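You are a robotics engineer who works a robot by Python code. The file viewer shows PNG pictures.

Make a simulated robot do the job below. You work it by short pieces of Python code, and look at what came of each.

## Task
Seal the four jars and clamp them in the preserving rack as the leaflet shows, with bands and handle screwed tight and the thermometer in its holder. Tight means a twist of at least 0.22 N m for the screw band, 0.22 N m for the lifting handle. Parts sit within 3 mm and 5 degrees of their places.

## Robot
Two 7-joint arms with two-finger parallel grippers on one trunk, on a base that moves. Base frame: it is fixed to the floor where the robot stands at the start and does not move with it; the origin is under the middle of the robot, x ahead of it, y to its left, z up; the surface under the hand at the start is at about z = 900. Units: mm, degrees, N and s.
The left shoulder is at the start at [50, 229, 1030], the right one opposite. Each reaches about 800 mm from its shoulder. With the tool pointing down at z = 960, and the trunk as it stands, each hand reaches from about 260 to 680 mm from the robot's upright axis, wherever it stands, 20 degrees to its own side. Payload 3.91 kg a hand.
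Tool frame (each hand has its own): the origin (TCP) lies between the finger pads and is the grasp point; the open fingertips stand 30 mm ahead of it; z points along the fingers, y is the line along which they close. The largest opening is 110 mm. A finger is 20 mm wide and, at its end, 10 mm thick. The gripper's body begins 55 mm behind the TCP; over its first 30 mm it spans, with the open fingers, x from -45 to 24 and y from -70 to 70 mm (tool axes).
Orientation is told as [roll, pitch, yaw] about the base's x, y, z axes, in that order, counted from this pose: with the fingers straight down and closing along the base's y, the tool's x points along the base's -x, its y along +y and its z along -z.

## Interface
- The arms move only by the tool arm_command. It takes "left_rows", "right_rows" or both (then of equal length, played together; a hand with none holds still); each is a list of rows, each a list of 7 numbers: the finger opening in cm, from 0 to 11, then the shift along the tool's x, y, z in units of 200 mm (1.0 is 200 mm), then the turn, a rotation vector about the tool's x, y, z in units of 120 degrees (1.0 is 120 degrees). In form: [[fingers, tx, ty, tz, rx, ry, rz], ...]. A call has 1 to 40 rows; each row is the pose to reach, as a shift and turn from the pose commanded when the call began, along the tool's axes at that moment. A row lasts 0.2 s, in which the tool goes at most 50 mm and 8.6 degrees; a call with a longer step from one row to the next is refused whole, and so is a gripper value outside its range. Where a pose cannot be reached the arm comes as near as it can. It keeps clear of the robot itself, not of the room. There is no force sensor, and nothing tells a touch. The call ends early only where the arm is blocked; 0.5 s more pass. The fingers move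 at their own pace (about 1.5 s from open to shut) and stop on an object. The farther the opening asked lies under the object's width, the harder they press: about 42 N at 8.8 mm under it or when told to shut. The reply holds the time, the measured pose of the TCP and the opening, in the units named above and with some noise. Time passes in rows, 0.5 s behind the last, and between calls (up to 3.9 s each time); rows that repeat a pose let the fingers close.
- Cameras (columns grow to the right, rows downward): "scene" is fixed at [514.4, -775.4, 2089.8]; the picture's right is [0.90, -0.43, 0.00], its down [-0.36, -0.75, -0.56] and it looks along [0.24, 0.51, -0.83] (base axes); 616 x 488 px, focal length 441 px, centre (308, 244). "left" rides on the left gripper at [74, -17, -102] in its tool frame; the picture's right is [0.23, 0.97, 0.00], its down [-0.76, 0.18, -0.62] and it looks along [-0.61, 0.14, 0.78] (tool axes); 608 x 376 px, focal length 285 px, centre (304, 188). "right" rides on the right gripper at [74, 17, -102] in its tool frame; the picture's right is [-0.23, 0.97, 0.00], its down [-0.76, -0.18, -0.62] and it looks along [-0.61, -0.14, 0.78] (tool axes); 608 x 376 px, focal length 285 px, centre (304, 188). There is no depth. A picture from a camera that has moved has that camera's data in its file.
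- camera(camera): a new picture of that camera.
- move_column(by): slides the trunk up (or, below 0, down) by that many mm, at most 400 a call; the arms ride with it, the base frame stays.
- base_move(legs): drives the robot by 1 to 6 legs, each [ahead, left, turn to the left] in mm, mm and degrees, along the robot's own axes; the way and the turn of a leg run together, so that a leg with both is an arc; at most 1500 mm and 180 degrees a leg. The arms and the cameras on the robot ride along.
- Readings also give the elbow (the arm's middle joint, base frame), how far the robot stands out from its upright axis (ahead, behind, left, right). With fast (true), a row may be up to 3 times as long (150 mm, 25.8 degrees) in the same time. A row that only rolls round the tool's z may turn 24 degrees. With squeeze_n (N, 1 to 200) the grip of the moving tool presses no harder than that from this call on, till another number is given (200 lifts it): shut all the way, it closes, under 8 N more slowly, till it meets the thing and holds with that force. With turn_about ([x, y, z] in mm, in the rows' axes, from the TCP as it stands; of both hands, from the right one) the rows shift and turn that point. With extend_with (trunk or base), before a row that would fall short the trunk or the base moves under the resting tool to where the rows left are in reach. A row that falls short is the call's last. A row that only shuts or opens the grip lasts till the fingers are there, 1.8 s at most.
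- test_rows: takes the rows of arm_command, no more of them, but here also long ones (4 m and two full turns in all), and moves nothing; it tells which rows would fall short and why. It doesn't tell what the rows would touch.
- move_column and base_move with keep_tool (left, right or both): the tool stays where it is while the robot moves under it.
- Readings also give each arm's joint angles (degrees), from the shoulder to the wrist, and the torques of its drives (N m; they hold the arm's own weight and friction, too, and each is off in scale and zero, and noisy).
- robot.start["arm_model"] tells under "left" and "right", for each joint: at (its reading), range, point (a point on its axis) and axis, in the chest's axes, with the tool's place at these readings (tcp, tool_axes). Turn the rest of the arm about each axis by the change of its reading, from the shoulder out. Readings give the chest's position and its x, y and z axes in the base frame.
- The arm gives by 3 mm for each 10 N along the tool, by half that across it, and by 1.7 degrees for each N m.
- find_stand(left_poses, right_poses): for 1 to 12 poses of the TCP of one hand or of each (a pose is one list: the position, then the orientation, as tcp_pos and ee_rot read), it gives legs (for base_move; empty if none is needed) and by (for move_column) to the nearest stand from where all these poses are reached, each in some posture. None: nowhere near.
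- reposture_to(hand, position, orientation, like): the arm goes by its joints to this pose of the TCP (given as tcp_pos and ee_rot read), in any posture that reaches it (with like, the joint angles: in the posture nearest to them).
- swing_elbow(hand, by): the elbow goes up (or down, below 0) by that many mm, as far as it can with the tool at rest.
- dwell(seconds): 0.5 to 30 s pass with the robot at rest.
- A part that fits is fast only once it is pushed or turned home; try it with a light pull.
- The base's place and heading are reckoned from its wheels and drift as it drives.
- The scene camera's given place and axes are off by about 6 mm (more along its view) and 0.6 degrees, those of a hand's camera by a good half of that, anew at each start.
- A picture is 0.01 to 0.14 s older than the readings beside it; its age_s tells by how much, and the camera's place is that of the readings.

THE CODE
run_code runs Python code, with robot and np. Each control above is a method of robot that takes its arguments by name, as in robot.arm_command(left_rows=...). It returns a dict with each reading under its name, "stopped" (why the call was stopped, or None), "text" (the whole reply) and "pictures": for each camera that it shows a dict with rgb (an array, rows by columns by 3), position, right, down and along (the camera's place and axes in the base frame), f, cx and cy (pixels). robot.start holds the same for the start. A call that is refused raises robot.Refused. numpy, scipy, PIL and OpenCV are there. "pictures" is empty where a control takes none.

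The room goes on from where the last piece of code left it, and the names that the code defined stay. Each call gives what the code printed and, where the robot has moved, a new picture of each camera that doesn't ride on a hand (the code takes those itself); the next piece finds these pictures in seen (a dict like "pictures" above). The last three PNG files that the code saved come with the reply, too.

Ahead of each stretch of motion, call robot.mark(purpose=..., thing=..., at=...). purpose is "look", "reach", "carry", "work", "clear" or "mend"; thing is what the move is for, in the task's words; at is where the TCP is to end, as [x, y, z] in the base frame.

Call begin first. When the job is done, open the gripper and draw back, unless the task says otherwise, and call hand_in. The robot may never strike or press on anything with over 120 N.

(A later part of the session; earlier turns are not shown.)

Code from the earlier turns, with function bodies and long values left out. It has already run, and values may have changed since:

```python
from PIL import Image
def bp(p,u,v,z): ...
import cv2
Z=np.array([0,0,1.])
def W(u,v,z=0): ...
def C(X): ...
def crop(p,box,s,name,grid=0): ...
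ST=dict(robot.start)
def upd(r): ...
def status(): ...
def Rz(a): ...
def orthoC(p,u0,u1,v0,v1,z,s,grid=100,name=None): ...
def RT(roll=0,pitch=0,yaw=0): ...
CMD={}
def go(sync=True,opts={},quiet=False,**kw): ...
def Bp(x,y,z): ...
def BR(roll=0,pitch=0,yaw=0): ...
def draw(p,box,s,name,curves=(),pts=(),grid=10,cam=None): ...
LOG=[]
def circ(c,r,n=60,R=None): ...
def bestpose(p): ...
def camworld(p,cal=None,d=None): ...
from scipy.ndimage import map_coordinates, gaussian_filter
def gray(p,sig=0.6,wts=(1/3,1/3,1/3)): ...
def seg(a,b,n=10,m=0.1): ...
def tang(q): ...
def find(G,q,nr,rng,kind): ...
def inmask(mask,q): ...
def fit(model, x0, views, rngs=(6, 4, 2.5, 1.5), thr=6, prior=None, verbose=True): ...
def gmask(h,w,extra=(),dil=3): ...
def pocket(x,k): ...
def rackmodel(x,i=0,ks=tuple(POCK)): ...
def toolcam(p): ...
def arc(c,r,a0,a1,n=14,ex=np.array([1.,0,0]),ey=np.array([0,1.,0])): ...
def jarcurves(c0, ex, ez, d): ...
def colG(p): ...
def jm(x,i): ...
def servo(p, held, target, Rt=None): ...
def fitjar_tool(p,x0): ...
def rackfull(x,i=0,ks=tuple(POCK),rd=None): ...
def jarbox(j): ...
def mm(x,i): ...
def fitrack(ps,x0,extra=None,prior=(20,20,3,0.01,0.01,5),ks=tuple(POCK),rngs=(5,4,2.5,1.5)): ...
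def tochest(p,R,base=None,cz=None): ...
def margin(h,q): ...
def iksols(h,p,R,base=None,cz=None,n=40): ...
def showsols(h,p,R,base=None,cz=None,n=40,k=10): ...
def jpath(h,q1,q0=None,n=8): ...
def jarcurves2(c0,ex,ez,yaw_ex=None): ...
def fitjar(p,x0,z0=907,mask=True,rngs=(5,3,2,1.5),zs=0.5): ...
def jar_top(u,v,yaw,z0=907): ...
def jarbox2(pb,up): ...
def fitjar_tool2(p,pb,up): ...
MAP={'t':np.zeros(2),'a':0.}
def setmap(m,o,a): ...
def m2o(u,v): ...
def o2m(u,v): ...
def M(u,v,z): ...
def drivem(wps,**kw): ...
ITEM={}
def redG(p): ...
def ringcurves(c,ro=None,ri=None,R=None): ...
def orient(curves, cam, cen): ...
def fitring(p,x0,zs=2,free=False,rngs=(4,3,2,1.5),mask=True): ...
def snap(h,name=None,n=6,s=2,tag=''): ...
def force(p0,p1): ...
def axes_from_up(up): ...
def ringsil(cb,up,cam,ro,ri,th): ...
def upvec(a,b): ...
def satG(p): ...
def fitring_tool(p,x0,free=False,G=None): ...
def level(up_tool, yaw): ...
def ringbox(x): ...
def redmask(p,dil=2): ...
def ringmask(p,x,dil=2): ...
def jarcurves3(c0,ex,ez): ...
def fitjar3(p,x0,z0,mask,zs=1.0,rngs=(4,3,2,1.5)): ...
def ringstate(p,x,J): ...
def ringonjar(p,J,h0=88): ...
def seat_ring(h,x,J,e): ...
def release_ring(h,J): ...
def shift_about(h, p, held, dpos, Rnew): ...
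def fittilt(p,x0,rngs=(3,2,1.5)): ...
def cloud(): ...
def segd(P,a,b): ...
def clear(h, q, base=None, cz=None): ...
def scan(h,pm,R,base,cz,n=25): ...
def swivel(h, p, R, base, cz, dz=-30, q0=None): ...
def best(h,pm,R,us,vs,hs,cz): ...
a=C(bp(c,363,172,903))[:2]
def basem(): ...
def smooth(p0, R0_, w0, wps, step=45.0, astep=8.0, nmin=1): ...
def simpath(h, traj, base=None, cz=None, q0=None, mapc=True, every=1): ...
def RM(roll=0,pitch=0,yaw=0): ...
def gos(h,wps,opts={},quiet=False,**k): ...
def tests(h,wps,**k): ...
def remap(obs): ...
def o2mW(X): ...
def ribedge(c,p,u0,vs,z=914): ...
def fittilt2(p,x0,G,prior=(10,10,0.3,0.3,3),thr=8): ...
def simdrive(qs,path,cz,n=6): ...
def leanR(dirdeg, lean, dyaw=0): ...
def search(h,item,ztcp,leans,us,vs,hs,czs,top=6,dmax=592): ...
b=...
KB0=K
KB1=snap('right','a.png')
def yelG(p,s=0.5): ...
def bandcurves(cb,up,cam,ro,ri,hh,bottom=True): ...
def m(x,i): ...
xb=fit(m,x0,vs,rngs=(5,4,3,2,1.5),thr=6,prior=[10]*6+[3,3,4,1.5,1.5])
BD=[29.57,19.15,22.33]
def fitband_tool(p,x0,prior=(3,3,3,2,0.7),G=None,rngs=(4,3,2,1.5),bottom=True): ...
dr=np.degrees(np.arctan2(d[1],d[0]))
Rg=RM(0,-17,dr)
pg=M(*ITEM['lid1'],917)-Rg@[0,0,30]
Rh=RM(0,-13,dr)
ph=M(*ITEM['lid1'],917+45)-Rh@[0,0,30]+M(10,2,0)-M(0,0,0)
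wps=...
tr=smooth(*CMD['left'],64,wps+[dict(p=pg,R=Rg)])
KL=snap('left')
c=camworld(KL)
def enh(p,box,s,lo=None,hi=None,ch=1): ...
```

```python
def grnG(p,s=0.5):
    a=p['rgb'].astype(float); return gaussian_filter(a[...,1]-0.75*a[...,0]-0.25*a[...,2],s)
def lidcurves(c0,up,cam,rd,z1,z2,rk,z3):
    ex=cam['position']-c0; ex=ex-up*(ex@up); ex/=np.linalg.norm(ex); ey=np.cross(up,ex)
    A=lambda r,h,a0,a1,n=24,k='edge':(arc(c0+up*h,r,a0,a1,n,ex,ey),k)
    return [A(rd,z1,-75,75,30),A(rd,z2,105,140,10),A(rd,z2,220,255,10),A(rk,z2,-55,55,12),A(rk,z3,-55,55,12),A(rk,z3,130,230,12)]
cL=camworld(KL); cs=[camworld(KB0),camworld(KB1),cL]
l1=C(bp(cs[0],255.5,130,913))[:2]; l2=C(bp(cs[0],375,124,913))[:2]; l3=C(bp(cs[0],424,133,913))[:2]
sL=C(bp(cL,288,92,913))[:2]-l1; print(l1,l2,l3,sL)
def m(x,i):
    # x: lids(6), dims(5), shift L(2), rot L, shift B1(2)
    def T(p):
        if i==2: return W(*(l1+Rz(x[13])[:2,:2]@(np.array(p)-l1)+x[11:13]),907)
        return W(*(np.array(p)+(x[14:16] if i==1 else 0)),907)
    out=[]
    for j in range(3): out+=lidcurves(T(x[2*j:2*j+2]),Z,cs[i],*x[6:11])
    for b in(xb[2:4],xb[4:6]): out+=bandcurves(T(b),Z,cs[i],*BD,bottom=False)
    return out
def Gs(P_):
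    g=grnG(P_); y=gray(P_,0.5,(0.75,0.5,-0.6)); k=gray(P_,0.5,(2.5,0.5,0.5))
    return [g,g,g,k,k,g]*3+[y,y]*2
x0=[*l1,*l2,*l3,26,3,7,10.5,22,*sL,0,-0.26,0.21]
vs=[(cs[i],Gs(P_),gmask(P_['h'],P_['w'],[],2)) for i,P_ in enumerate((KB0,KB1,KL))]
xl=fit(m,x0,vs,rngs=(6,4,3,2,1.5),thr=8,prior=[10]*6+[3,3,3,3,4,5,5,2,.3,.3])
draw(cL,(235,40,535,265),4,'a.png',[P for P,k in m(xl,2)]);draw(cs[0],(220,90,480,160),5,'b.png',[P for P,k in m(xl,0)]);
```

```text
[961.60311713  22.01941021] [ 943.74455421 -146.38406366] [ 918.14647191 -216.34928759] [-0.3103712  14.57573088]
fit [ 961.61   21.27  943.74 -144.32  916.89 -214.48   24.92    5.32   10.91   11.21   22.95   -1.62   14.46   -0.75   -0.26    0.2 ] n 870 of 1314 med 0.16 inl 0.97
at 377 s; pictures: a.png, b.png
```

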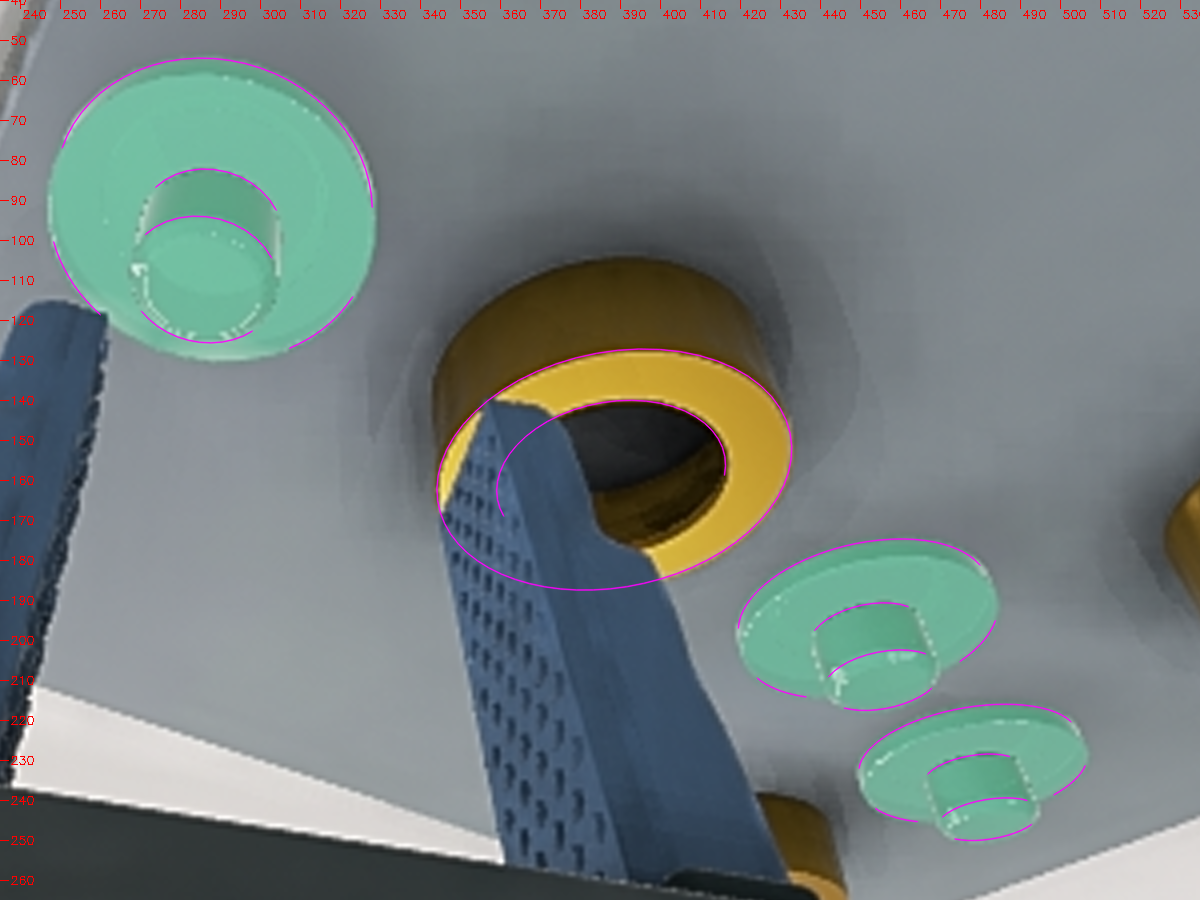

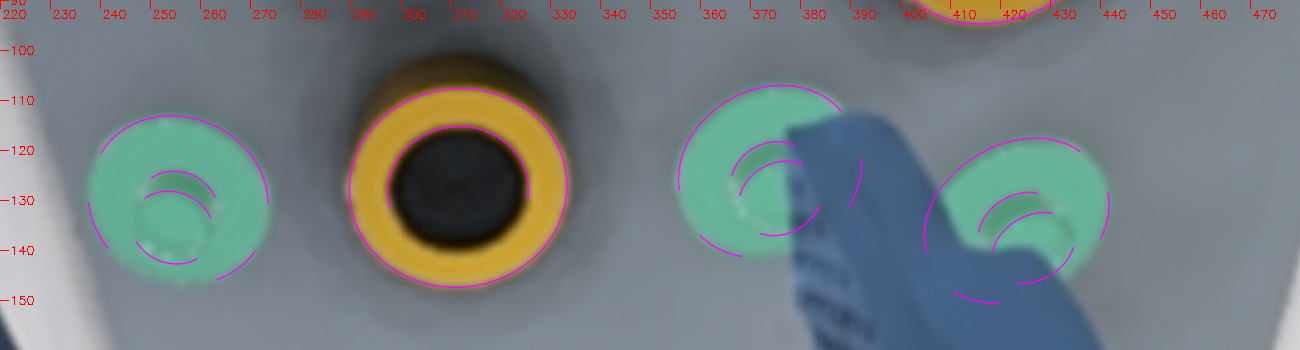

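```python
LD=[24.92,5.32,10.91,11.21,22.95]
for k,X in [('lid1',xl[0:2]),('lid2',xl[2:4]),('lid3',xl[4:6]),('band3',xb[2:4]),('band2',xb[4:6])]: print(k,ITEM[k].round(1),o2m(*X).round(1)); ITEM[k]=o2m(*X)
L1=np.array([xl[0]+xl[11],xl[1]+xl[12]]); setmap(ITEM['lid1'],L1,MAP['a']+xl[13]); print(basem())
def fitlid(p,x0,zs=1.0,rngs=(3,2,1.5),mask=None):
    c=camworld(p); g=grnG(p); k=gray(p,0.5,(2.5,0.5,0.5)); m=lambda x,i: lidcurves(W(*x[:3]),Z,c,*LD)
    mk=gmask(p['h'],p['w'],[],1)
    x=fit(m,list(x0[:3]),[(c,[g,g,g,k,k,k],mk if mask is None else mk|mask)],rngs=rngs,thr=8,prior=[10,10,zs]); return x,[P for P,k in m(x,0)]
xl1,cv=fitlid(KL,[*L1,907])
T,R=bestpose(KL); yawL=dr+MAP['a']; fw=W(np.cos(np.radians(yawL)),np.sin(np.radians(yawL)))
Rg=RT(0,-17,yawL); tip=W(xl1[0],xl1[1],922.2)+fw*4
wp=shift_about('left',KL,[0,0,30],tip-(T+R@[0,0,30]),Rg)
wps=[dict(p=wp['p']+Z*18-fw*2,R=wp['R'],w=38),dict(wp,step=12)]
simpath('left',smooth(*CMD['left'],42,wps)); tests('left',wps)
```

```text
lid1 [1063.1   65.2] [1065.3   64.1]
lid2 [1042.3 -100.8] [1043.6 -101. ]
lid3 [1011.6 -171.9] [1015.1 -170.5]
band3 [1114.  -156.2] [1112.2 -157.2]
band2 [1065.2  -14. ] [1061.2  -14.9]
(np.float64(1894.7167730359292), np.float64(295.978678394484), np.float64(126.54081700141228))
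fit [960.22  35.73 907.32] n 75 of 86 med 0.2 inl 0.89
0 [967.  37. 966.] [  77.   85. -111.   44.  -73.   51. -155.] 0.0 [ 65.  63. 186. 152. 225.]
1 [965.  36. 955.] [  75.   83. -112.   42.  -69.   49. -157.] 0.0 [ 67.  65. 185. 151. 224.]
2 [965.  36. 951.] [  74.   82. -112.   41.  -68.   48. -158.] 0.0 [ 67.  66. 185. 151. 223.]
3 rows: every row is in reach
at 377 s; pictures: scene
```

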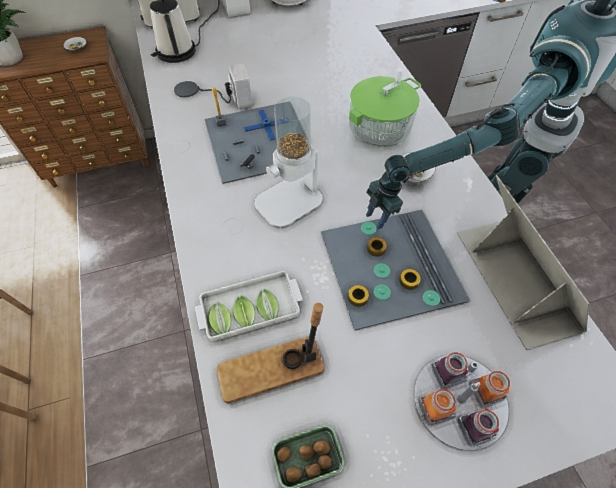

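```python
wps[1]['p']=wps[1]['p']+Z*0.8
gos('left',wps)
K2=snap('left'); x,cv=fitlid(K2,xl1,zs=2); T,R=bestpose(K2)
print('tip',C(T+R@[0,0,30]).round(1),'lid in tool',(R.T@(W(*x)-T)).round(2),'tip rel lid',C(T+R@[0,0,30]-W(*x)).round(1),force(KL,K2))
draw(camworld(K2),(220,60,400,220),5,'a.png',cv);
```

```text
left n 3 t 377.9 at [964.   36.4 949.9] err [-0.9  0.3 -1.5] [-0.17  0.14  0.1 ] w 40.6 q [72.8, 81.9, -110.8, 40.3, -68.1, 48.5, -157.7] cz 1278.0
fit [961.37  36.13 907.49] n 68 of 86 med 0.24 inl 0.76
tip [955.2  33.9 921.6] lid in tool [10.37 -0.8  41.55] tip rel lid [-6.2 -2.2 14.1] [ -5.8   1.6 -10.2]
at 378 s; pictures: scene, a.png
```

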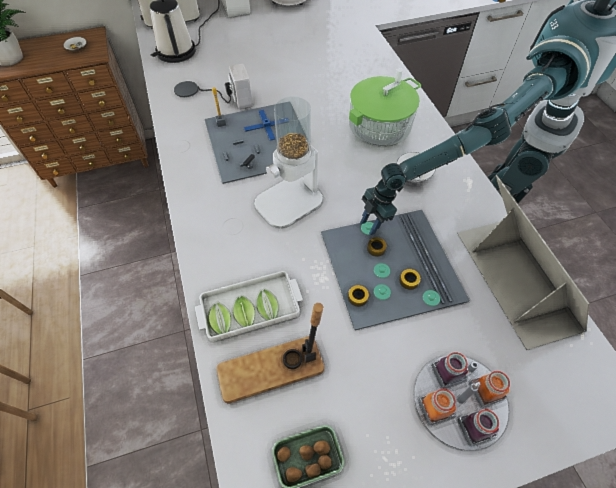

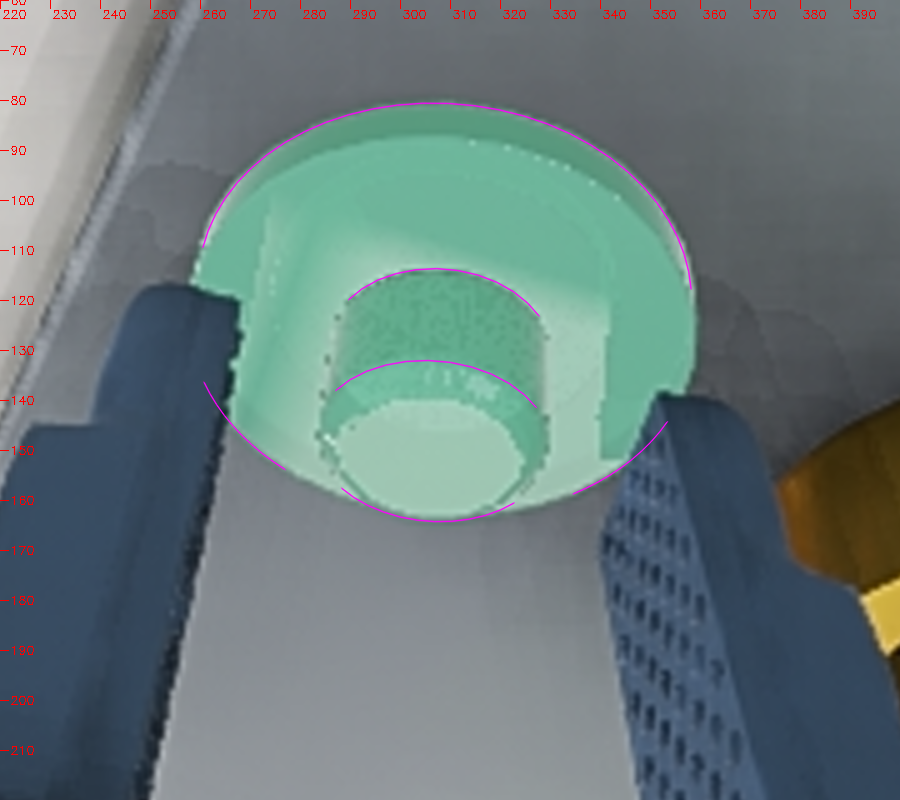

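```python
p0,R0c=CMD['left']
go(sync=False,opts=dict(squeeze_n=25),left=[dict(p=p0-fw*3+R0c@[0,-0.8,0]+Z*0.7,n=2),dict(w=5,n=5)])
K3=snap('left'); x,cv=fitlid(K3,x,zs=2); T,R=bestpose(K3)
print('lid in tool',(R.T@(W(*x)-T)).round(2),'tip rel lid',C(T+R@[0,0,30]-W(*x)).round(1))
draw(camworld(K3),(220,60,400,220),5,'a.png',cv);
```

```text
left n 7 t 380.6 at [966.9  37.6 951.2] err [-0.8  0.  -0.9] [-0.17  0.14  0.2 ] w 20.6 q [73.6, 83.0, -110.8, 42.6, -70.1, 48.4, -156.0] cz 1278.0
fit [959.91  35.32 906.86] n 55 of 86 med 0.23 inl 0.87
lid in tool [ 6.96  0.22 44.87] tip rel lid [-2.2 -0.2 16.3]
at 381 s; pictures: scene, a.png
```

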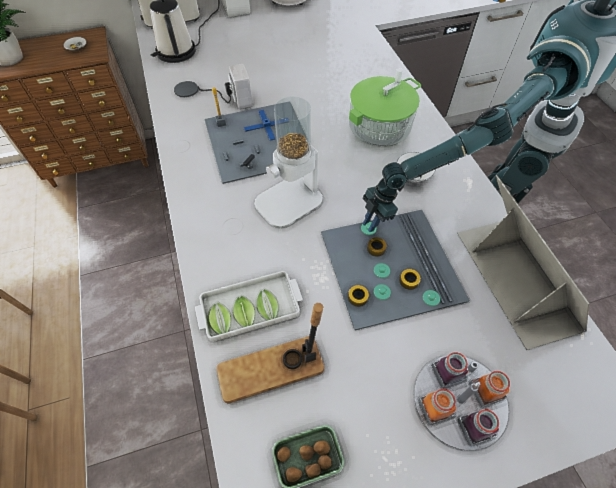

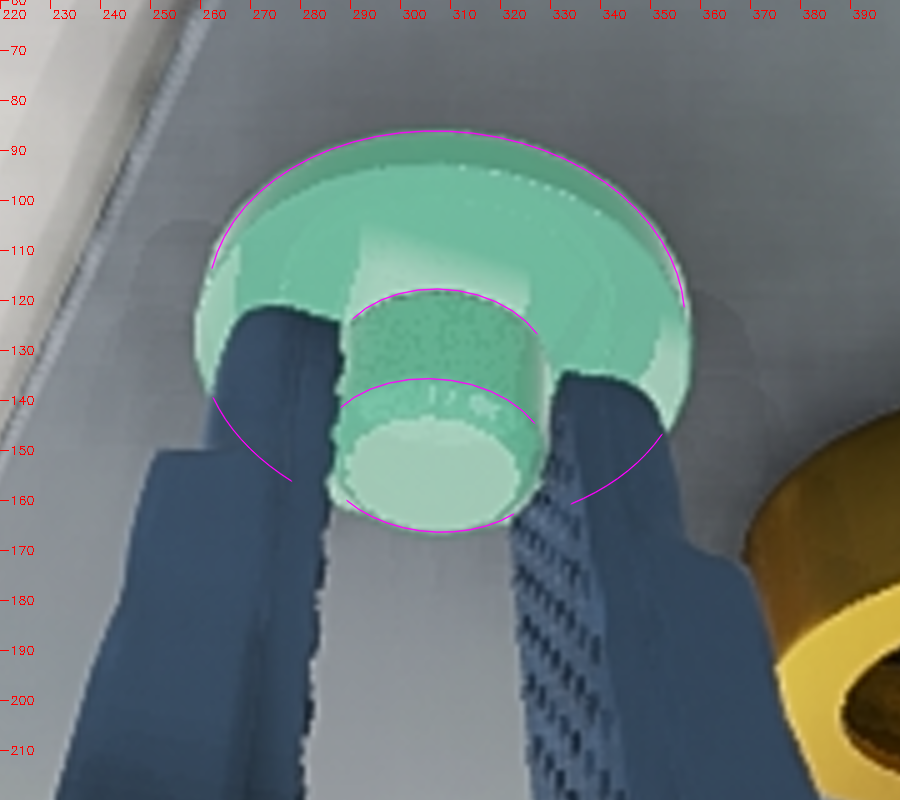

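```python
XL1=R.T@(W(*x)-T); UPL1=R.T@Z
Ls=[L for L in LOG if 280<L['t']<297]; print([(L['h'],L['t']) for L in Ls])
Lr=[L for L in Ls if L['h']=='right'][-1]; Ll=[L for L in Ls if L['h']=='left'][-1]
a=orthoC(camworld(Lr),0,3600,-3600,0,0,0.2,500); b=orthoC(camworld(Ll),0,3600,-3600,0,0,0.2,500)
Image.fromarray(np.hstack([a,b])).save('a.png')
Image.fromarray(cv2.resize(Ll['rgb'],None,fx=2,fy=2)).save('b.png')
print([(L['h'],L['t'],C(L['tcp']).round().tolist()) for L in LOG if C(L['tcp'])[1]<-900])
```

```text
[('right', 295.6), ('right', 295.6)]
Traceback (most recent call last):
  File "code160", line 3, in <module>
    Lr=[L for L in Ls if L['h']=='right'][-1]; Ll=[L for L in Ls if L['h']=='left'][-1]
                                                  ~~~~~~~~~~~~~~~~~~~~~~~~~~~~~~~~~^^^^
IndexError: list index out of range
at 381 s; pictures: none, as the robot has not moved
```

```python
print([(i,L['h'],L['t'],C(L['tcp']).round().tolist(),round(L['base'][2]+7.75)) for i,L in enumerate(LOG) if C(L['tcp'])[1]<-700 or C(L['base'][:2])[1]<-700 and L['tcp'][2]>1120])
Lr=Ls[-1]
orthoC(camworld(Lr),0,3600,-3600,0,0,0.25,500,'a.png');
```

```text
[(12, 'left', 100.2, [872.0, -712.0, 1189.0], 89), (13, 'right', 100.2, [1308.0, -721.0, 1189.0], 89), (31, 'left', 182.5, [846.0, -728.0, 1188.0], 90), (32, 'right', 182.5, [1305.0, -712.0, 1188.0], 90), (35, 'right', 193.6, [1011.0, -714.0, 1189.0], 90), (38, 'right', 198.8, [1055.0, -703.0, 1150.0], 90), (75, 'right', 314.2, [1005.0, -613.0, 1195.0], -172), (85, 'right', 343.6, [1072.0, -612.0, 1179.0], -172)]
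at 381 s; pictures: a.png
```

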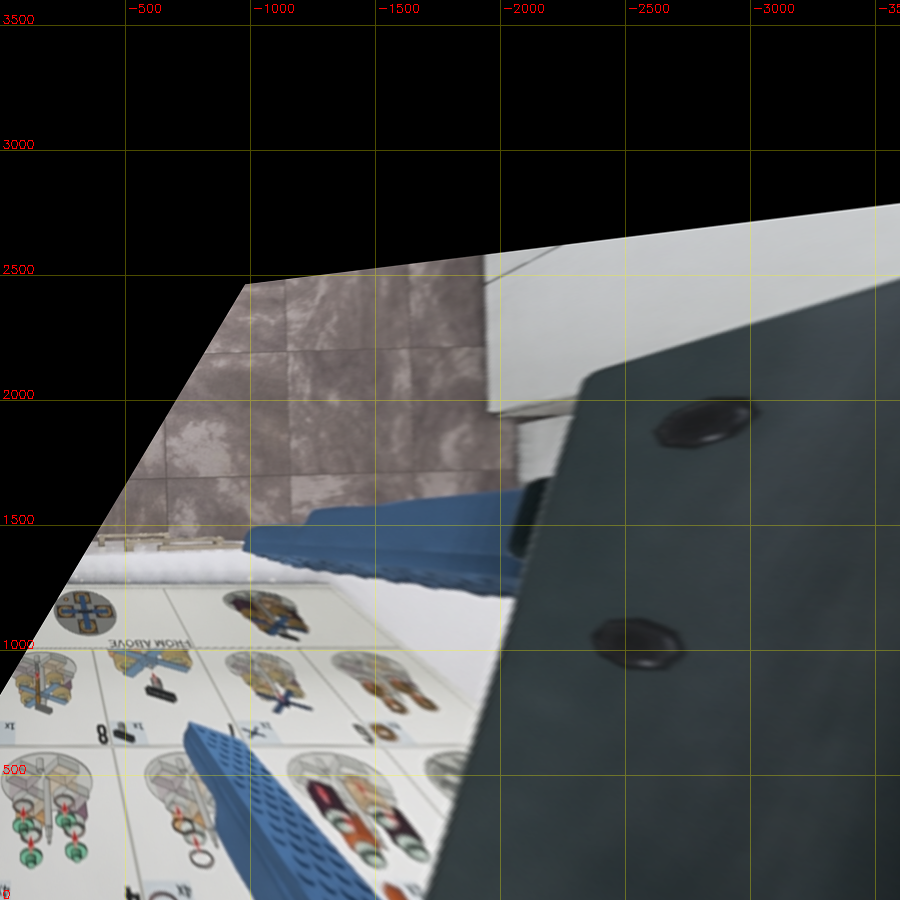

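```python
p0,R0c=CMD['left']
Rc=BR(0,-15,55)
wps=[dict(p=p0+Z*45+fw*0),dict(p=M(1085,120,1085),R=BR(0,-13,62)),dict(p=Bp(375,705,1185),R=Rc)]
tr=smooth(p0,R0c,5,wps); q=simpath('left',tr); tests('left',wps)
pathE=[basem(),(1935,-700,122),(1800,-1080,85),(1181,-1240,35)]
simdrive({'left':q,'right':ST['right_joint angles']},pathE,1277,5)
```

```text
0 [968.  38. 996.] [  83.   88. -108.   48.  -81.   56. -153.] 0.0 [ 64.  62. 186. 152. 225.]
1 [ 971.   53. 1035.] [  89.   90. -104.   52.  -88.   65. -152.] 0.0 [ 65.  67. 177. 144. 218.]
2 [ 977.   83. 1072.] [  94.   90.  -99.   56.  -94.   74. -150.] 0.0 [ 68.  75. 161. 132. 208.]
3 [ 983.  106. 1109.] [  98.   90.  -95.   60.  -99.   81. -149.] 0.0 [ 71.  80. 155. 130. 206.]
4 [ 990.  128. 1147.] [ 102.   89.  -91.   64. -102.   88. -148.] 0.0 [ 74.  84. 153. 134. 209.]
5 [ 998.  150. 1185.] [ 106.   88.  -88.   67. -105.   93. -148.] 0.0 [ 80.  90. 155. 140. 216.]
6 rows: every row is in reach
[1903.   97.  126.] [('left', [1115.0, -12.0, 1184.0], [59.0, 69.0, 211.0, 228.0, 169.0]), ('right', [1874.0, 547.0, 1239.0], [597.0, 478.0, 428.0, 392.0, 478.0])]
[1911. -102.  125.] [('left', [1121.0, -199.0, 1184.0], [60.0, 70.0, 204.0, 223.0, 159.0]), ('right', [1889.0, 348.0, 1239.0], [600.0, 515.0, 468.0, 438.0, 526.0])]
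[1919. -302.  124.] [('left', [1128.0, -385.0, 1184.0], [84.0, 87.0, 198.0, 199.0, 153.0]), ('right', [1904.0, 149.0, 1239.0], [601.0, 561.0, 523.0, 484.0, 559.0])]
[1927. -501.  123.] [('left', [1135.0, -572.0, 1184.0], [223.0, 205.0, 199.0, 182.0, 176.0]), ('right', [1919.0, -50.0, 1239.0], [611.0, 550.0, 508.0, 470.0, 551.0])]
[1935. -700.  122.] [('left', [1142.0, -759.0, 1184.0], [388.0, 352.0, 290.0, 254.0, 311.0]), ('right', [1934.0, -249.0, 1239.0], [625.0, 563.0, 521.0, 484.0, 567.0])]
[1908. -776.  115.] [('left', [1114.0, -732.0, 1184.0], [397.0, 334.0, 269.0, 234.0, 308.0]), ('right', [1965.0, -329.0, 1239.0], [637.0, 586.0, 547.0, 508.0, 586.0])]
[1881. -852.  107.] [('left', [1099.0, -706.0, 1184.0], [410.0, 321.0, 252.0, 220.0, 295.0]), ('right', [1996.0, -416.0, 1239.0], [661.0, 612.0, 573.0, 534.0, 611.0])]
[1854. -928.  100.] [('left', [1098.0, -683.0, 1184.0], [427.0, 312.0, 240.0, 210.0, 287.0]), ('right', [2024.0, -510.0, 1239.0], [697.0, 640.0, 600.0, 561.0, 638.0])]
[ 1827. -1004.    92.] [('left', [1108.0, -663.0, 1184.0], [443.0, 306.0, 232.0, 206.0, 285.0]), ('right', [2049.0, -612.0, 1239.0], [742.0, 677.0, 638.0, 599.0, 677.0])]
[ 1800. -1080.    85.] [('left', [1131.0, -650.0, 1184.0], [455.0, 306.0, 230.0, 209.0, 287.0]), ('right', [2071.0, -720.0, 1239.0], [797.0, 726.0, 688.0, 649.0, 726.0])]
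[ 1676. -1112.    75.] [('left', [1092.0, -572.0, 1184.0], [382.0, 274.0, 194.0, 180.0, 241.0]), ('right', [2006.0, -804.0, 1239.0], [780.0, 707.0, 672.0, 632.0, 708.0])]
[ 1552. -1144.    65.] [('left', [1071.0, -511.0, 1184.0], [331.0, 257.0, 184.0, 175.0, 213.0]), ('right', [1930.0, -898.0, 1239.0], [778.0, 700.0, 668.0, 629.0, 703.0])]
[ 1429. -1176.    55.] [('left', [1065.0, -469.0, 1184.0], [302.0, 247.0, 186.0, 180.0, 202.0]), ('right', [1843.0, -999.0, 1239.0], [795.0, 709.0, 682.0, 643.0, 715.0])]
[ 1305. -1208.    45.] [('left', [1069.0, -448.0, 1184.0], [292.0, 244.0, 189.0, 184.0, 199.0]), ('right', [1744.0, -1106.0, 1239.0], [830.0, 739.0, 715.0, 677.0, 746.0])]
[ 1181. -1240.    35.] [('left', [1081.0, -451.0, 1184.0], [296.0, 245.0, 188.0, 183.0, 200.0]), ('right', [1631.0, -1216.0, 1239.0], [876.0, 791.0, 769.0, 731.0, 799.0])]
at 381 s; pictures: scene
```

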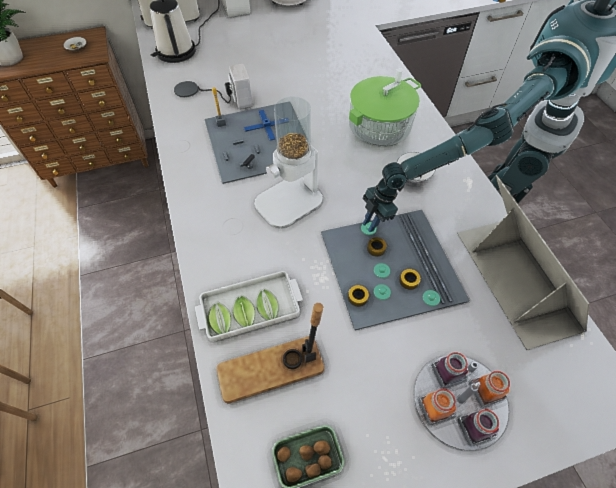

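```python
robot.mark(purpose='carry',thing='glass lid',at=M(1091,-450,1040).round().tolist())
wps=[dict(p=p0+Z*45+fw*2,R=RT(0,-15,yawL)),dict(p=M(1072,120,1085),R=BR(0,-12,62)),dict(p=Bp(385,722,1185),R=BR(0,-12,56))]
tr=smooth(p0,R0c,5,wps); q=simpath('left',tr); tests('left',wps)
gos('left',wps)
K=snap('left','a.png')
simdrive({'left':ST['left_joint angles']},pathE[:2],ST['chest position'][2],8)
```

```text
0 [966.  37. 996.] [  82.   86. -108.   44.  -78.   58. -156.] 0.0 [ 67.  67. 182. 149. 220.]
1 [ 965.   52. 1035.] [  89.   87. -104.   47.  -85.   66. -155.] 0.0 [ 70.  74. 172. 139. 212.]
2 [ 966.   82. 1071.] [  94.   86. -100.   49.  -91.   74. -154.] 0.0 [ 76.  85. 151. 122. 196.]
3 [ 968.  105. 1108.] [  99.   85.  -97.   51.  -96.   81. -153.] 0.0 [ 83.  93. 140. 114. 189.]
4 [ 972.  127. 1147.] [ 104.   84.  -94.   53. -100.   88. -153.] 0.0 [ 91. 101. 133. 113. 187.]
5 [ 979.  147. 1185.] [ 108.   82.  -92.   54. -103.   94. -153.] 0.0 [101. 111. 132. 117. 190.]
6 rows: every row is in reach
left n 6 t 382.3 at [ 978.5  149.7 1185.5] err [-0.3  2.5  0.5] [ 0.01 -0.2   0.  ] w 20.6 q [104.3, 81.1, -86.6, 54.0, -104.3, 94.8, -153.1] cz 1277.9
[1900.  171.  126.] [('left', [1092.0, 59.0, 1187.0], [64.0, 74.0, 198.0, 168.0, 221.0])]
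[1905.   47.  125.] [('left', [1096.0, -57.0, 1187.0], [64.0, 74.0, 234.0, 251.0, 189.0])]
[1910.  -78.  125.] [('left', [1100.0, -174.0, 1187.0], [65.0, 75.0, 230.0, 247.0, 185.0])]
[1915. -202.  124.] [('left', [1104.0, -290.0, 1187.0], [66.0, 76.0, 226.0, 244.0, 182.0])]
[1920. -327.  124.] [('left', [1109.0, -407.0, 1187.0], [84.0, 92.0, 217.0, 191.0, 178.0])]
[1925. -451.  123.] [('left', [1113.0, -523.0, 1187.0], [163.0, 163.0, 191.0, 180.0, 181.0])]
[1930. -576.  123.] [('left', [1117.0, -640.0, 1187.0], [263.0, 256.0, 218.0, 192.0, 234.0])]
[1935. -700.  122.] [('left', [1122.0, -756.0, 1187.0], [371.0, 348.0, 285.0, 250.0, 320.0])]
at 382 s; pictures: scene, a.png
```

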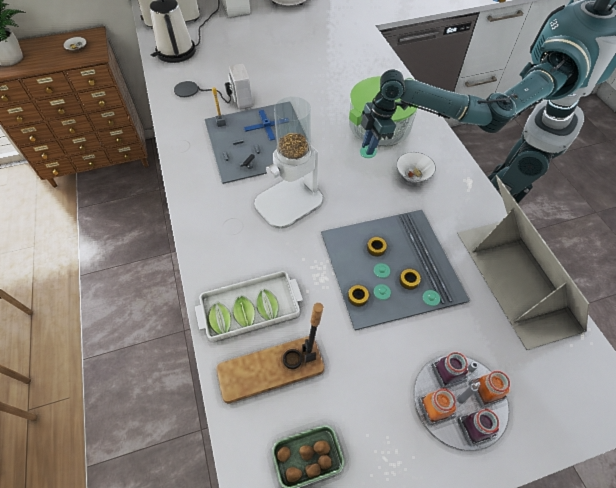

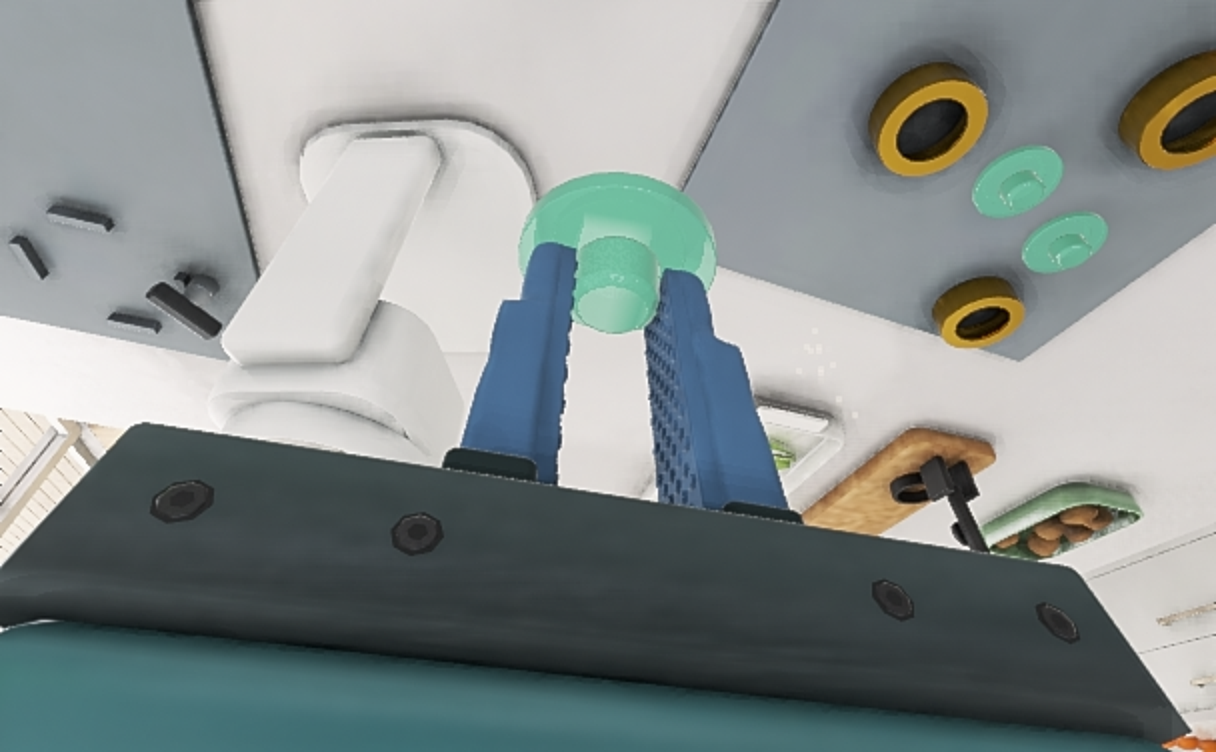

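```python
KH_far=K
drivem([(1935,-700,122),(1800,-1080,85),(1181,-1260,35)])
K=snap('left'); c=camworld(K)
rk=m2o(*ITEM['rack']); RX0=np.array([rk[0],rk[1],MAP['a'],74.2,32.7,930.3])
draw(c,(0,0,608,376),2,'a.png',[P for P,k in rackfull(RX0)],grid=50);
KR=snap('right','b.png')
```

```text
legs [[-845.9, 527.8, -4.54], [-343.9, 223.8, -37.0], [-480.5, 460.5, -50.0]]
t 393.6 base uvh [ 1080.2 -1293.4] 35.45 chest z 1277.1 out [436.0, 295.0, 762.0, 544.0]
  left [ 976.5 -486.6 1184. ] [ -0.2 -11.9  91.6] w 20.6 q [104.2, 81.1, -86.7, 53.9, -104.1, 94.6, -153.2]
  right [ 1530.6 -1267.3  1241.1] [-0.1 -3.9 35.4] w 58.6 q [117.4, 58.5, -92.4, 116.7, -70.9, 100.1, -120.4]
map [ 1171. -1266.]
at 394 s; pictures: scene, a.png, b.png
```

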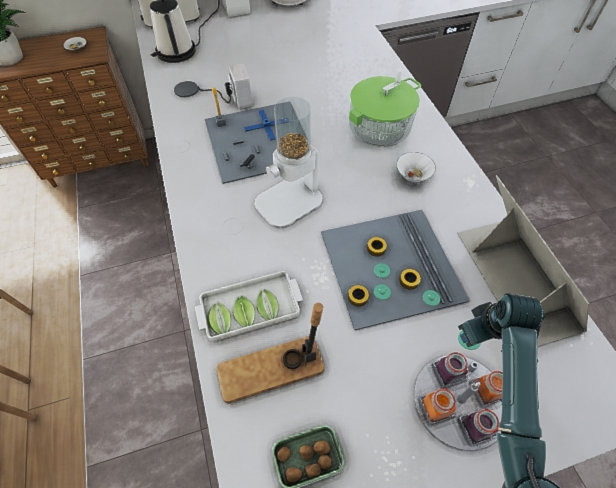

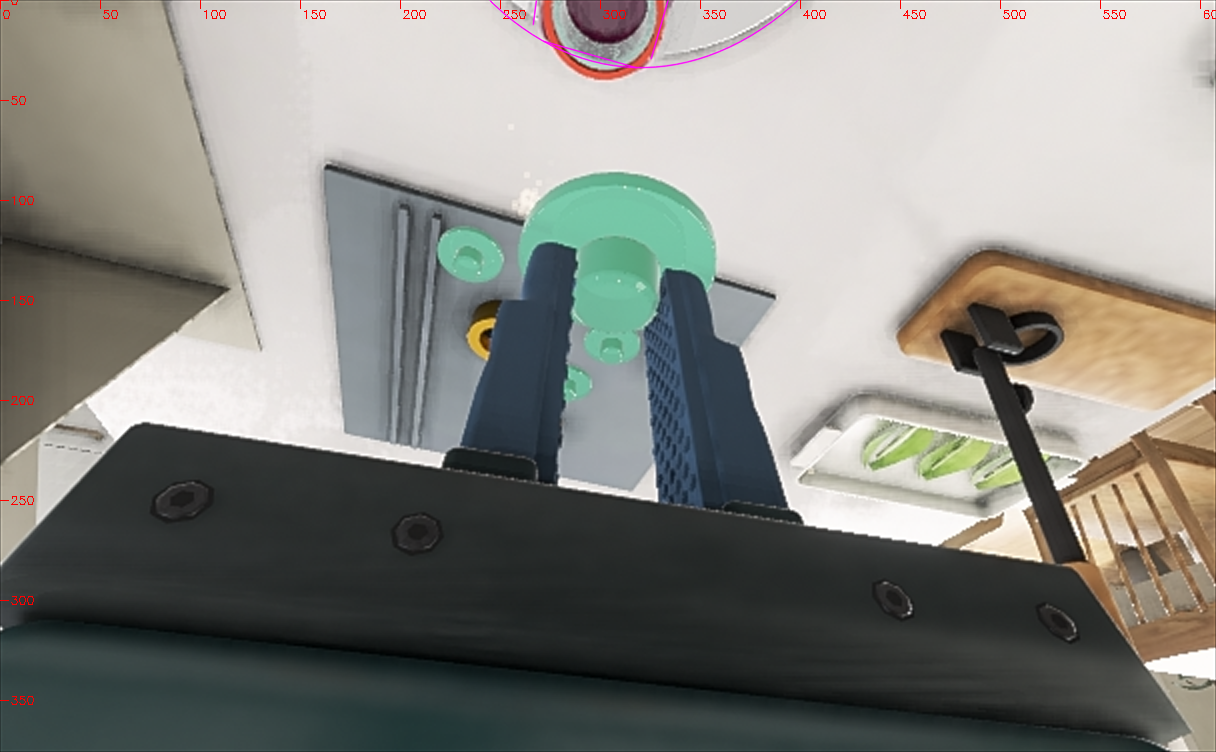

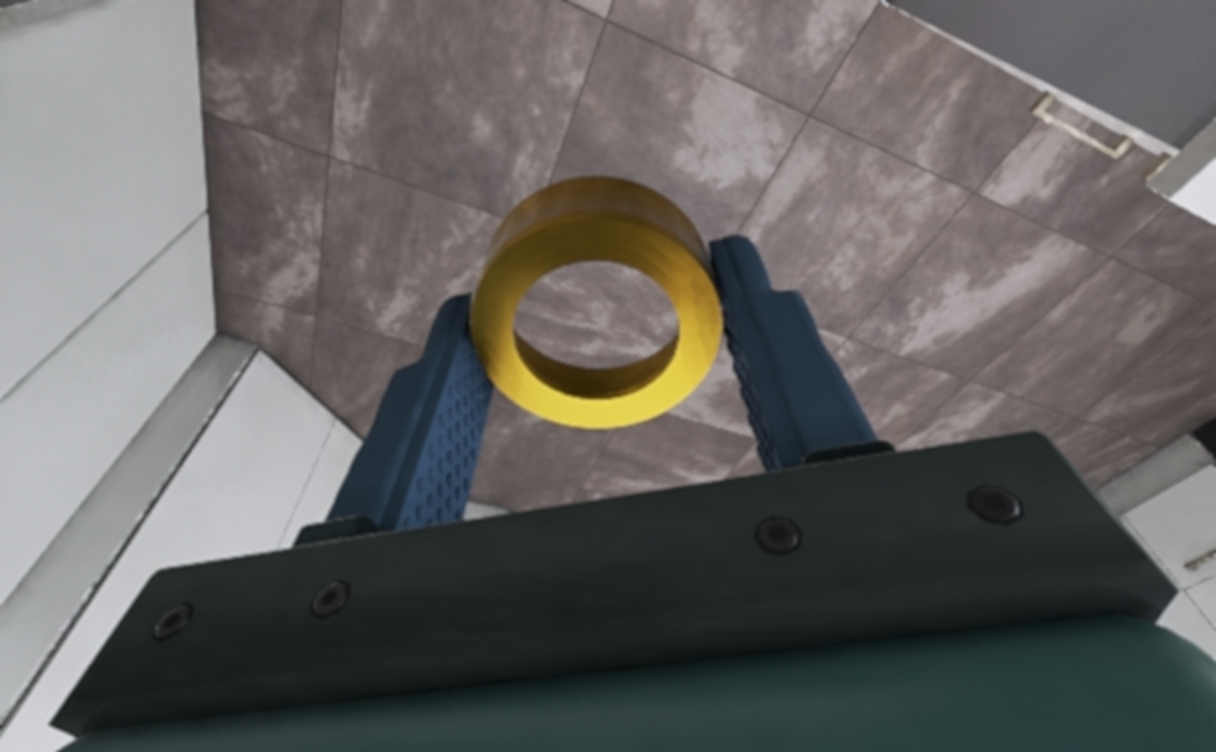

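```python
cR=camworld(KR)
for px in [(99,0),(103,100),(108,168),(128,175),(180,220)]: print(px,o2m(*C(bp(cR,*px,0))[:2]).round())
obs=[]
for k,px,z in [('mC',(162.5,84),907),('mD',(388,148.5),907),('lid3',(306,173),916),('lid4',(235.3,127),916)]:
    X=C(bp(c,*px,z)); obs.append((ITEM[k],X))
remap(obs[:3]); print(basem(),o2m(*obs[3][1][:2]),ITEM['lid4'])
ITEM['lid4']=o2m(*obs[3][1][:2])
# far edge of the +v ring
print(C(bp(c,302.5,39.5,998)), m2o(1090.7,-524.5+74.2+25.3))
def fitlid_tool(p,x0,prior=(3,3,3,3,0.7),rngs=(3,2,1.5)):
    c=toolcam(p); g=grnG(p); k=gray(p,0.5,(2.5,0.5,0.5))
    def m(x,i):
        up=upvec(x[3],x[4]); c0=np.array(x[:3]); L=lidcurves(c0,up,c,*LD)
        ex=c['position']-c0; ex=ex-up*(ex@up); ex/=np.linalg.norm(ex); ey=np.cross(up,ex)
        return [L[0],L[3],L[4],(arc(c0+up*LD[2],LD[0],-60,60,24,ex,ey),'edge'),(arc(c0+up*LD[1],LD[0],76,90,5,ex,ey),'edge'),(arc(c0+up*LD[1],LD[0],-90,-76,5,ex,ey),'edge')]
    x=fit(m,list(x0[:5]),[(c,[g,k,k,k,g,g],gmask(p['h'],p['w'],[],1))],rngs=rngs,thr=8,prior=list(prior)); return x,[P for P,k in m(x,0)]
print(XL1,UPL1)
a0=np.degrees(np.arcsin(-UPL1[0]))
for P_ in (K3,KH_far,K): xl1,cv=fitlid_tool(P_,[*XL1,a0,0])
draw(toolcam(K),(240,70,380,190),7,'a.png',cv);
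```

```text
(99, 0) [ 2026. -1919.]
(103, 100) [ 2475. -1933.]
(108, 168) [ 2928. -1935.]
(128, 175) [ 2945. -1827.]
(180, 220) [ 3259. -1499.]
MAP {'t': array([-98.405036  , -30.90912578]), 'a': np.float64(-0.4860964396516939)} res [[2.9, 0.8], [-2.3, 2.6], [-0.6, -3.4]]
(np.float64(1189.263356889441), np.float64(-1252.4963274515999), np.float64(35.9360964396517)) [1147.67591532 -233.9662081 ] [1145.89046279 -235.39277062]
[ 982.94940934 -463.97157602  998.        ] [ 988.65006138 -465.14720018]
[ 6.95651876  0.21583528 44.87354092] [-0.29596955  0.00354761 -0.95519079]
fit [ 6.9  -0.08 41.26 12.76 -0.18] n 71 of 88 med 0.26 inl 0.87
fit [ 6.88  0.06 39.56 10.88 -1.09] n 72 of 88 med 0.28 inl 0.86
fit [ 6.58  0.02 41.14 11.86 -0.34] n 77 of 88 med 0.29 inl 0.87
at 394 s; pictures: a.png
```

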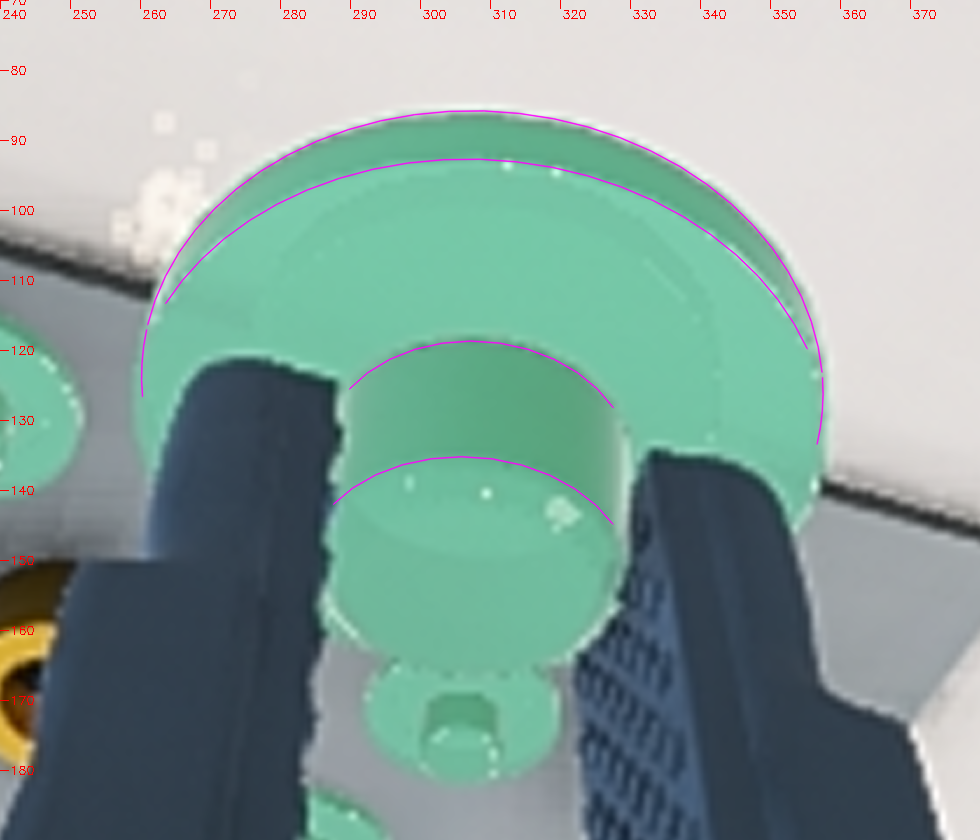

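```python
def lidfull(c0,up,cam,d):
    rd,z1,z2,rk,z3,rt,z4,rp=d
    ex=cam['position']-c0; ex=ex-up*(ex@up); ex/=np.linalg.norm(ex); ey=np.cross(up,ex)
    A=lambda r,h,a0,a1,n=24,k='edge':(arc(c0+up*h,r,a0,a1,n,ex,ey),k)
    S=lambda s:(seg(c0+up*z2+rk*s*ey,c0+up*z3+rk*s*ey,6,0.15),'edge')
    return [A(rd,z1,-80,80,40),A(rd,z2,98,150,14),A(rd,z2,210,262,14),A(rd,z2,-55,55,24),A(rk,z2,-55,55,14),A(rk,z3,-55,55,14),A(rt,z4,-70,70,14),S(1),S(-1)]
views=[KL,K2,K3]; cs=[camworld(P_) for P_ in views]
def m(x,i):
    L=lidfull(W(x[0],x[1],907)+(0 if i==0 else W(*x[10+3*(i-1):13+3*(i-1)])),Z,cs[i],x[2:10])
    if i==0: L[6]=(L[6][0][:3]*0+np.array([0,0,-1e5])+np.arange(3)[:,None]*[1,0,0],'edge')
    return L
def Gs(P_):
    g=gray(P_,0.5,(-0.3,1.3,-0.3)); k=gray(P_,0.5,(2.5,0.5,0.5)); return [grnG(P_),grnG(P_),grnG(P_),k,k,k,k,k,k]
x0=[960.2,35.7,24.92,5.32,10.91,11.1,22.95,9,25,17.3,1,0.4,0,-0.3,-0.4,0]
vs=[(cs[i],Gs(P_),gmask('left',P_['w'],[],1)) for i,P_ in enumerate(views)]
xx=fit(m,x0,vs,rngs=(3,2,1.5,1.5),thr=8,prior=[5,5,1,0.5,2,1,2,1,2,1]+[1.5,1.5,0.7]*2)
draw(cs[1],(245,70,375,175),8,'a.png',[P for P,k in m(xx,1)])
Image.fromarray(enh(K,(250,78,365,175),9)).save('b.png')
```

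```text
fit [959.81  35.59  25.32   5.56  10.22  10.84  22.14   8.76  24.95  17.3    1.34   0.51   0.56   0.4   -0.17   0.65] n 321 of 427 med 0.16 inl 0.91
at 394 s; pictures: a.png, b.png
```

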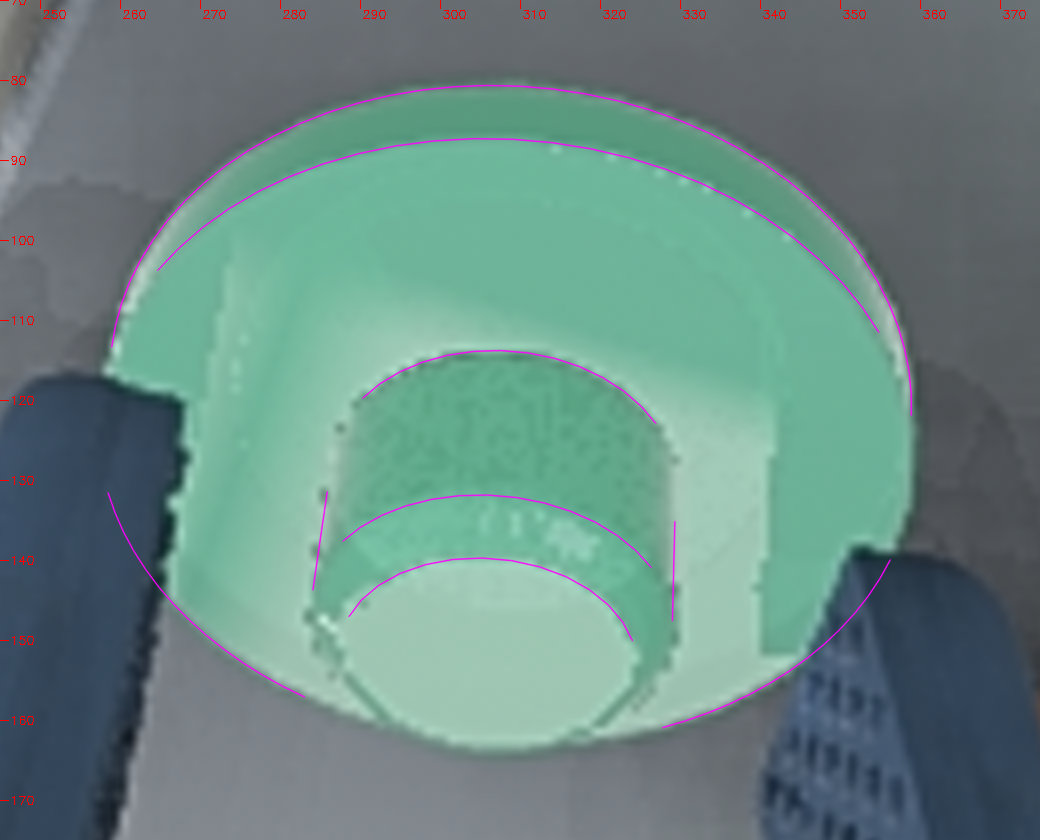

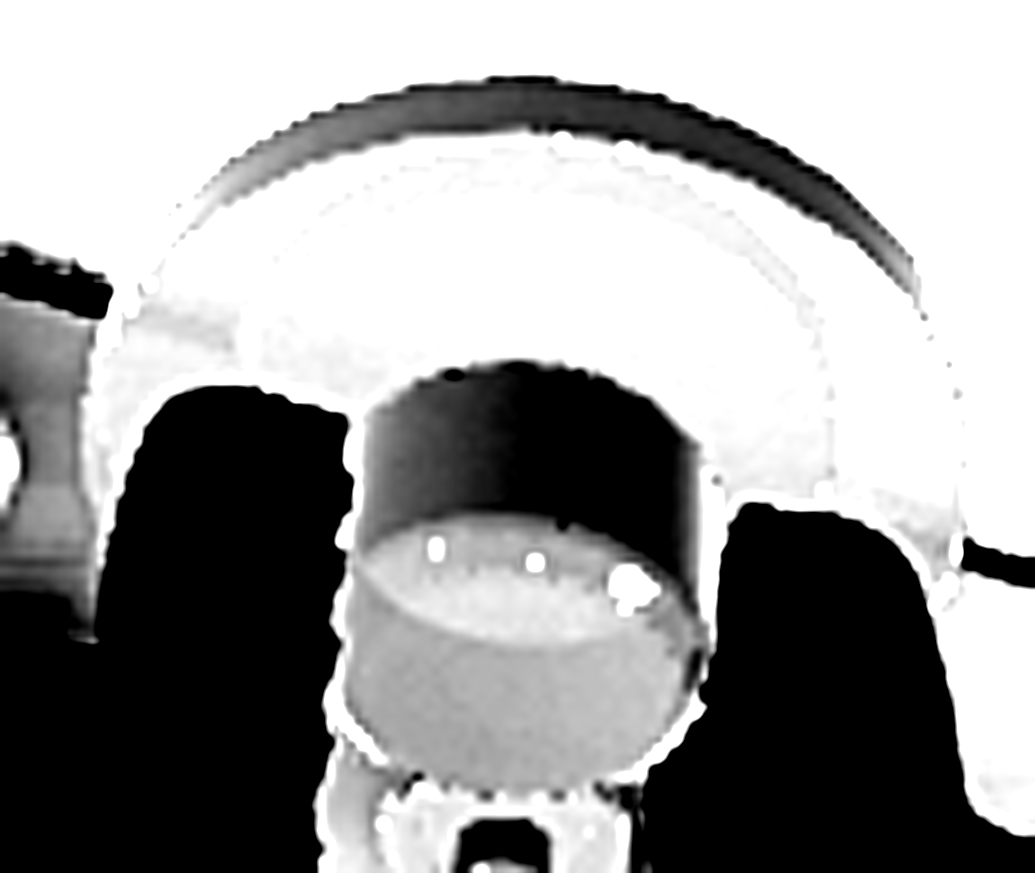

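```python
LF=list(xx[2:10])
def fitlid_tool(p,x0,prior=(3,3,3,0.3,0.3),rngs=(2.5,2,1.5),sel=(0,1,2,3,4,5,6),verbose=True):
    c=toolcam(p); g=grnG(p); k=gray(p,0.5,(2.5,0.5,0.5)); GG=[g,g,g,k,k,k,k,k,k]
    m=lambda x,i: [lidfull(np.array(x[:3]),upvec(x[3],x[4]),c,LF)[j] for j in sel]
    x=fit(m,list(x0[:5]),[(c,[GG[j] for j in sel],gmask(p['h'],p['w'],[],1))],rngs=rngs,thr=8,prior=list(prior),verbose=verbose); return x,[P for P,k in m(x,0)]
def fitlid(p,x0,zs=1.0,rngs=(3,2,1.5),sel=(0,1,2,3,4,5,7,8)):
    c=camworld(p); g=grnG(p); k=gray(p,0.5,(2.5,0.5,0.5)); GG=[g,g,g,k,k,k,k,k,k]
    m=lambda x,i: [lidfull(W(*x[:3]),Z,c,LF)[j] for j in sel]
    x=fit(m,list(x0[:3]),[(c,[GG[j] for j in sel],gmask(p['h'],p['w'],[],1))],rngs=rngs,thr=8,prior=[10,10,zs]); return x,[P for P,k in m(x,0)]
for P_ in (K3,KH_far,K): xl1,cv=fitlid_tool(P_,[7,0.1,44,a0,0.2])
robot.mark(purpose='carry',thing='glass lid',at=W(983,-500,1036).round().tolist())
upd(robot.move_column(by=-72)); status()
K=snap('left'); c=camworld(K)
draw(c,(200,0,420,190),5,'a.png',[circ(W(983,-489.3,998),25.33)]);
```

```text
fit [ 7.05  0.18 43.85 17.12  0.17] n 94 of 134 med 0.17 inl 0.91
fit [ 6.84  0.25 44.15 16.76  0.12] n 92 of 134 med 0.21 inl 0.89
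fit [ 6.14  0.27 44.71 15.49  0.31] n 91 of 134 med 0.17 inl 0.9
t 395.1 base uvh [ 1080.6 -1293.6] 35.55 chest z 1208.0 out [437.0, 295.0, 761.0, 545.0]
  left [ 978.  -486.4 1114.4] [ -0.1 -12.   91.6] w 20.6 q [104.3, 81.1, -87.1, 53.8, -103.9, 94.3, -153.2]
  right [ 1532.2 -1268.   1168.8] [ 0.  -3.9 35.4] w 58.6 q [117.6, 58.6, -92.9, 116.8, -71.0, 99.8, -120.5]
at 395 s; pictures: scene, a.png
```

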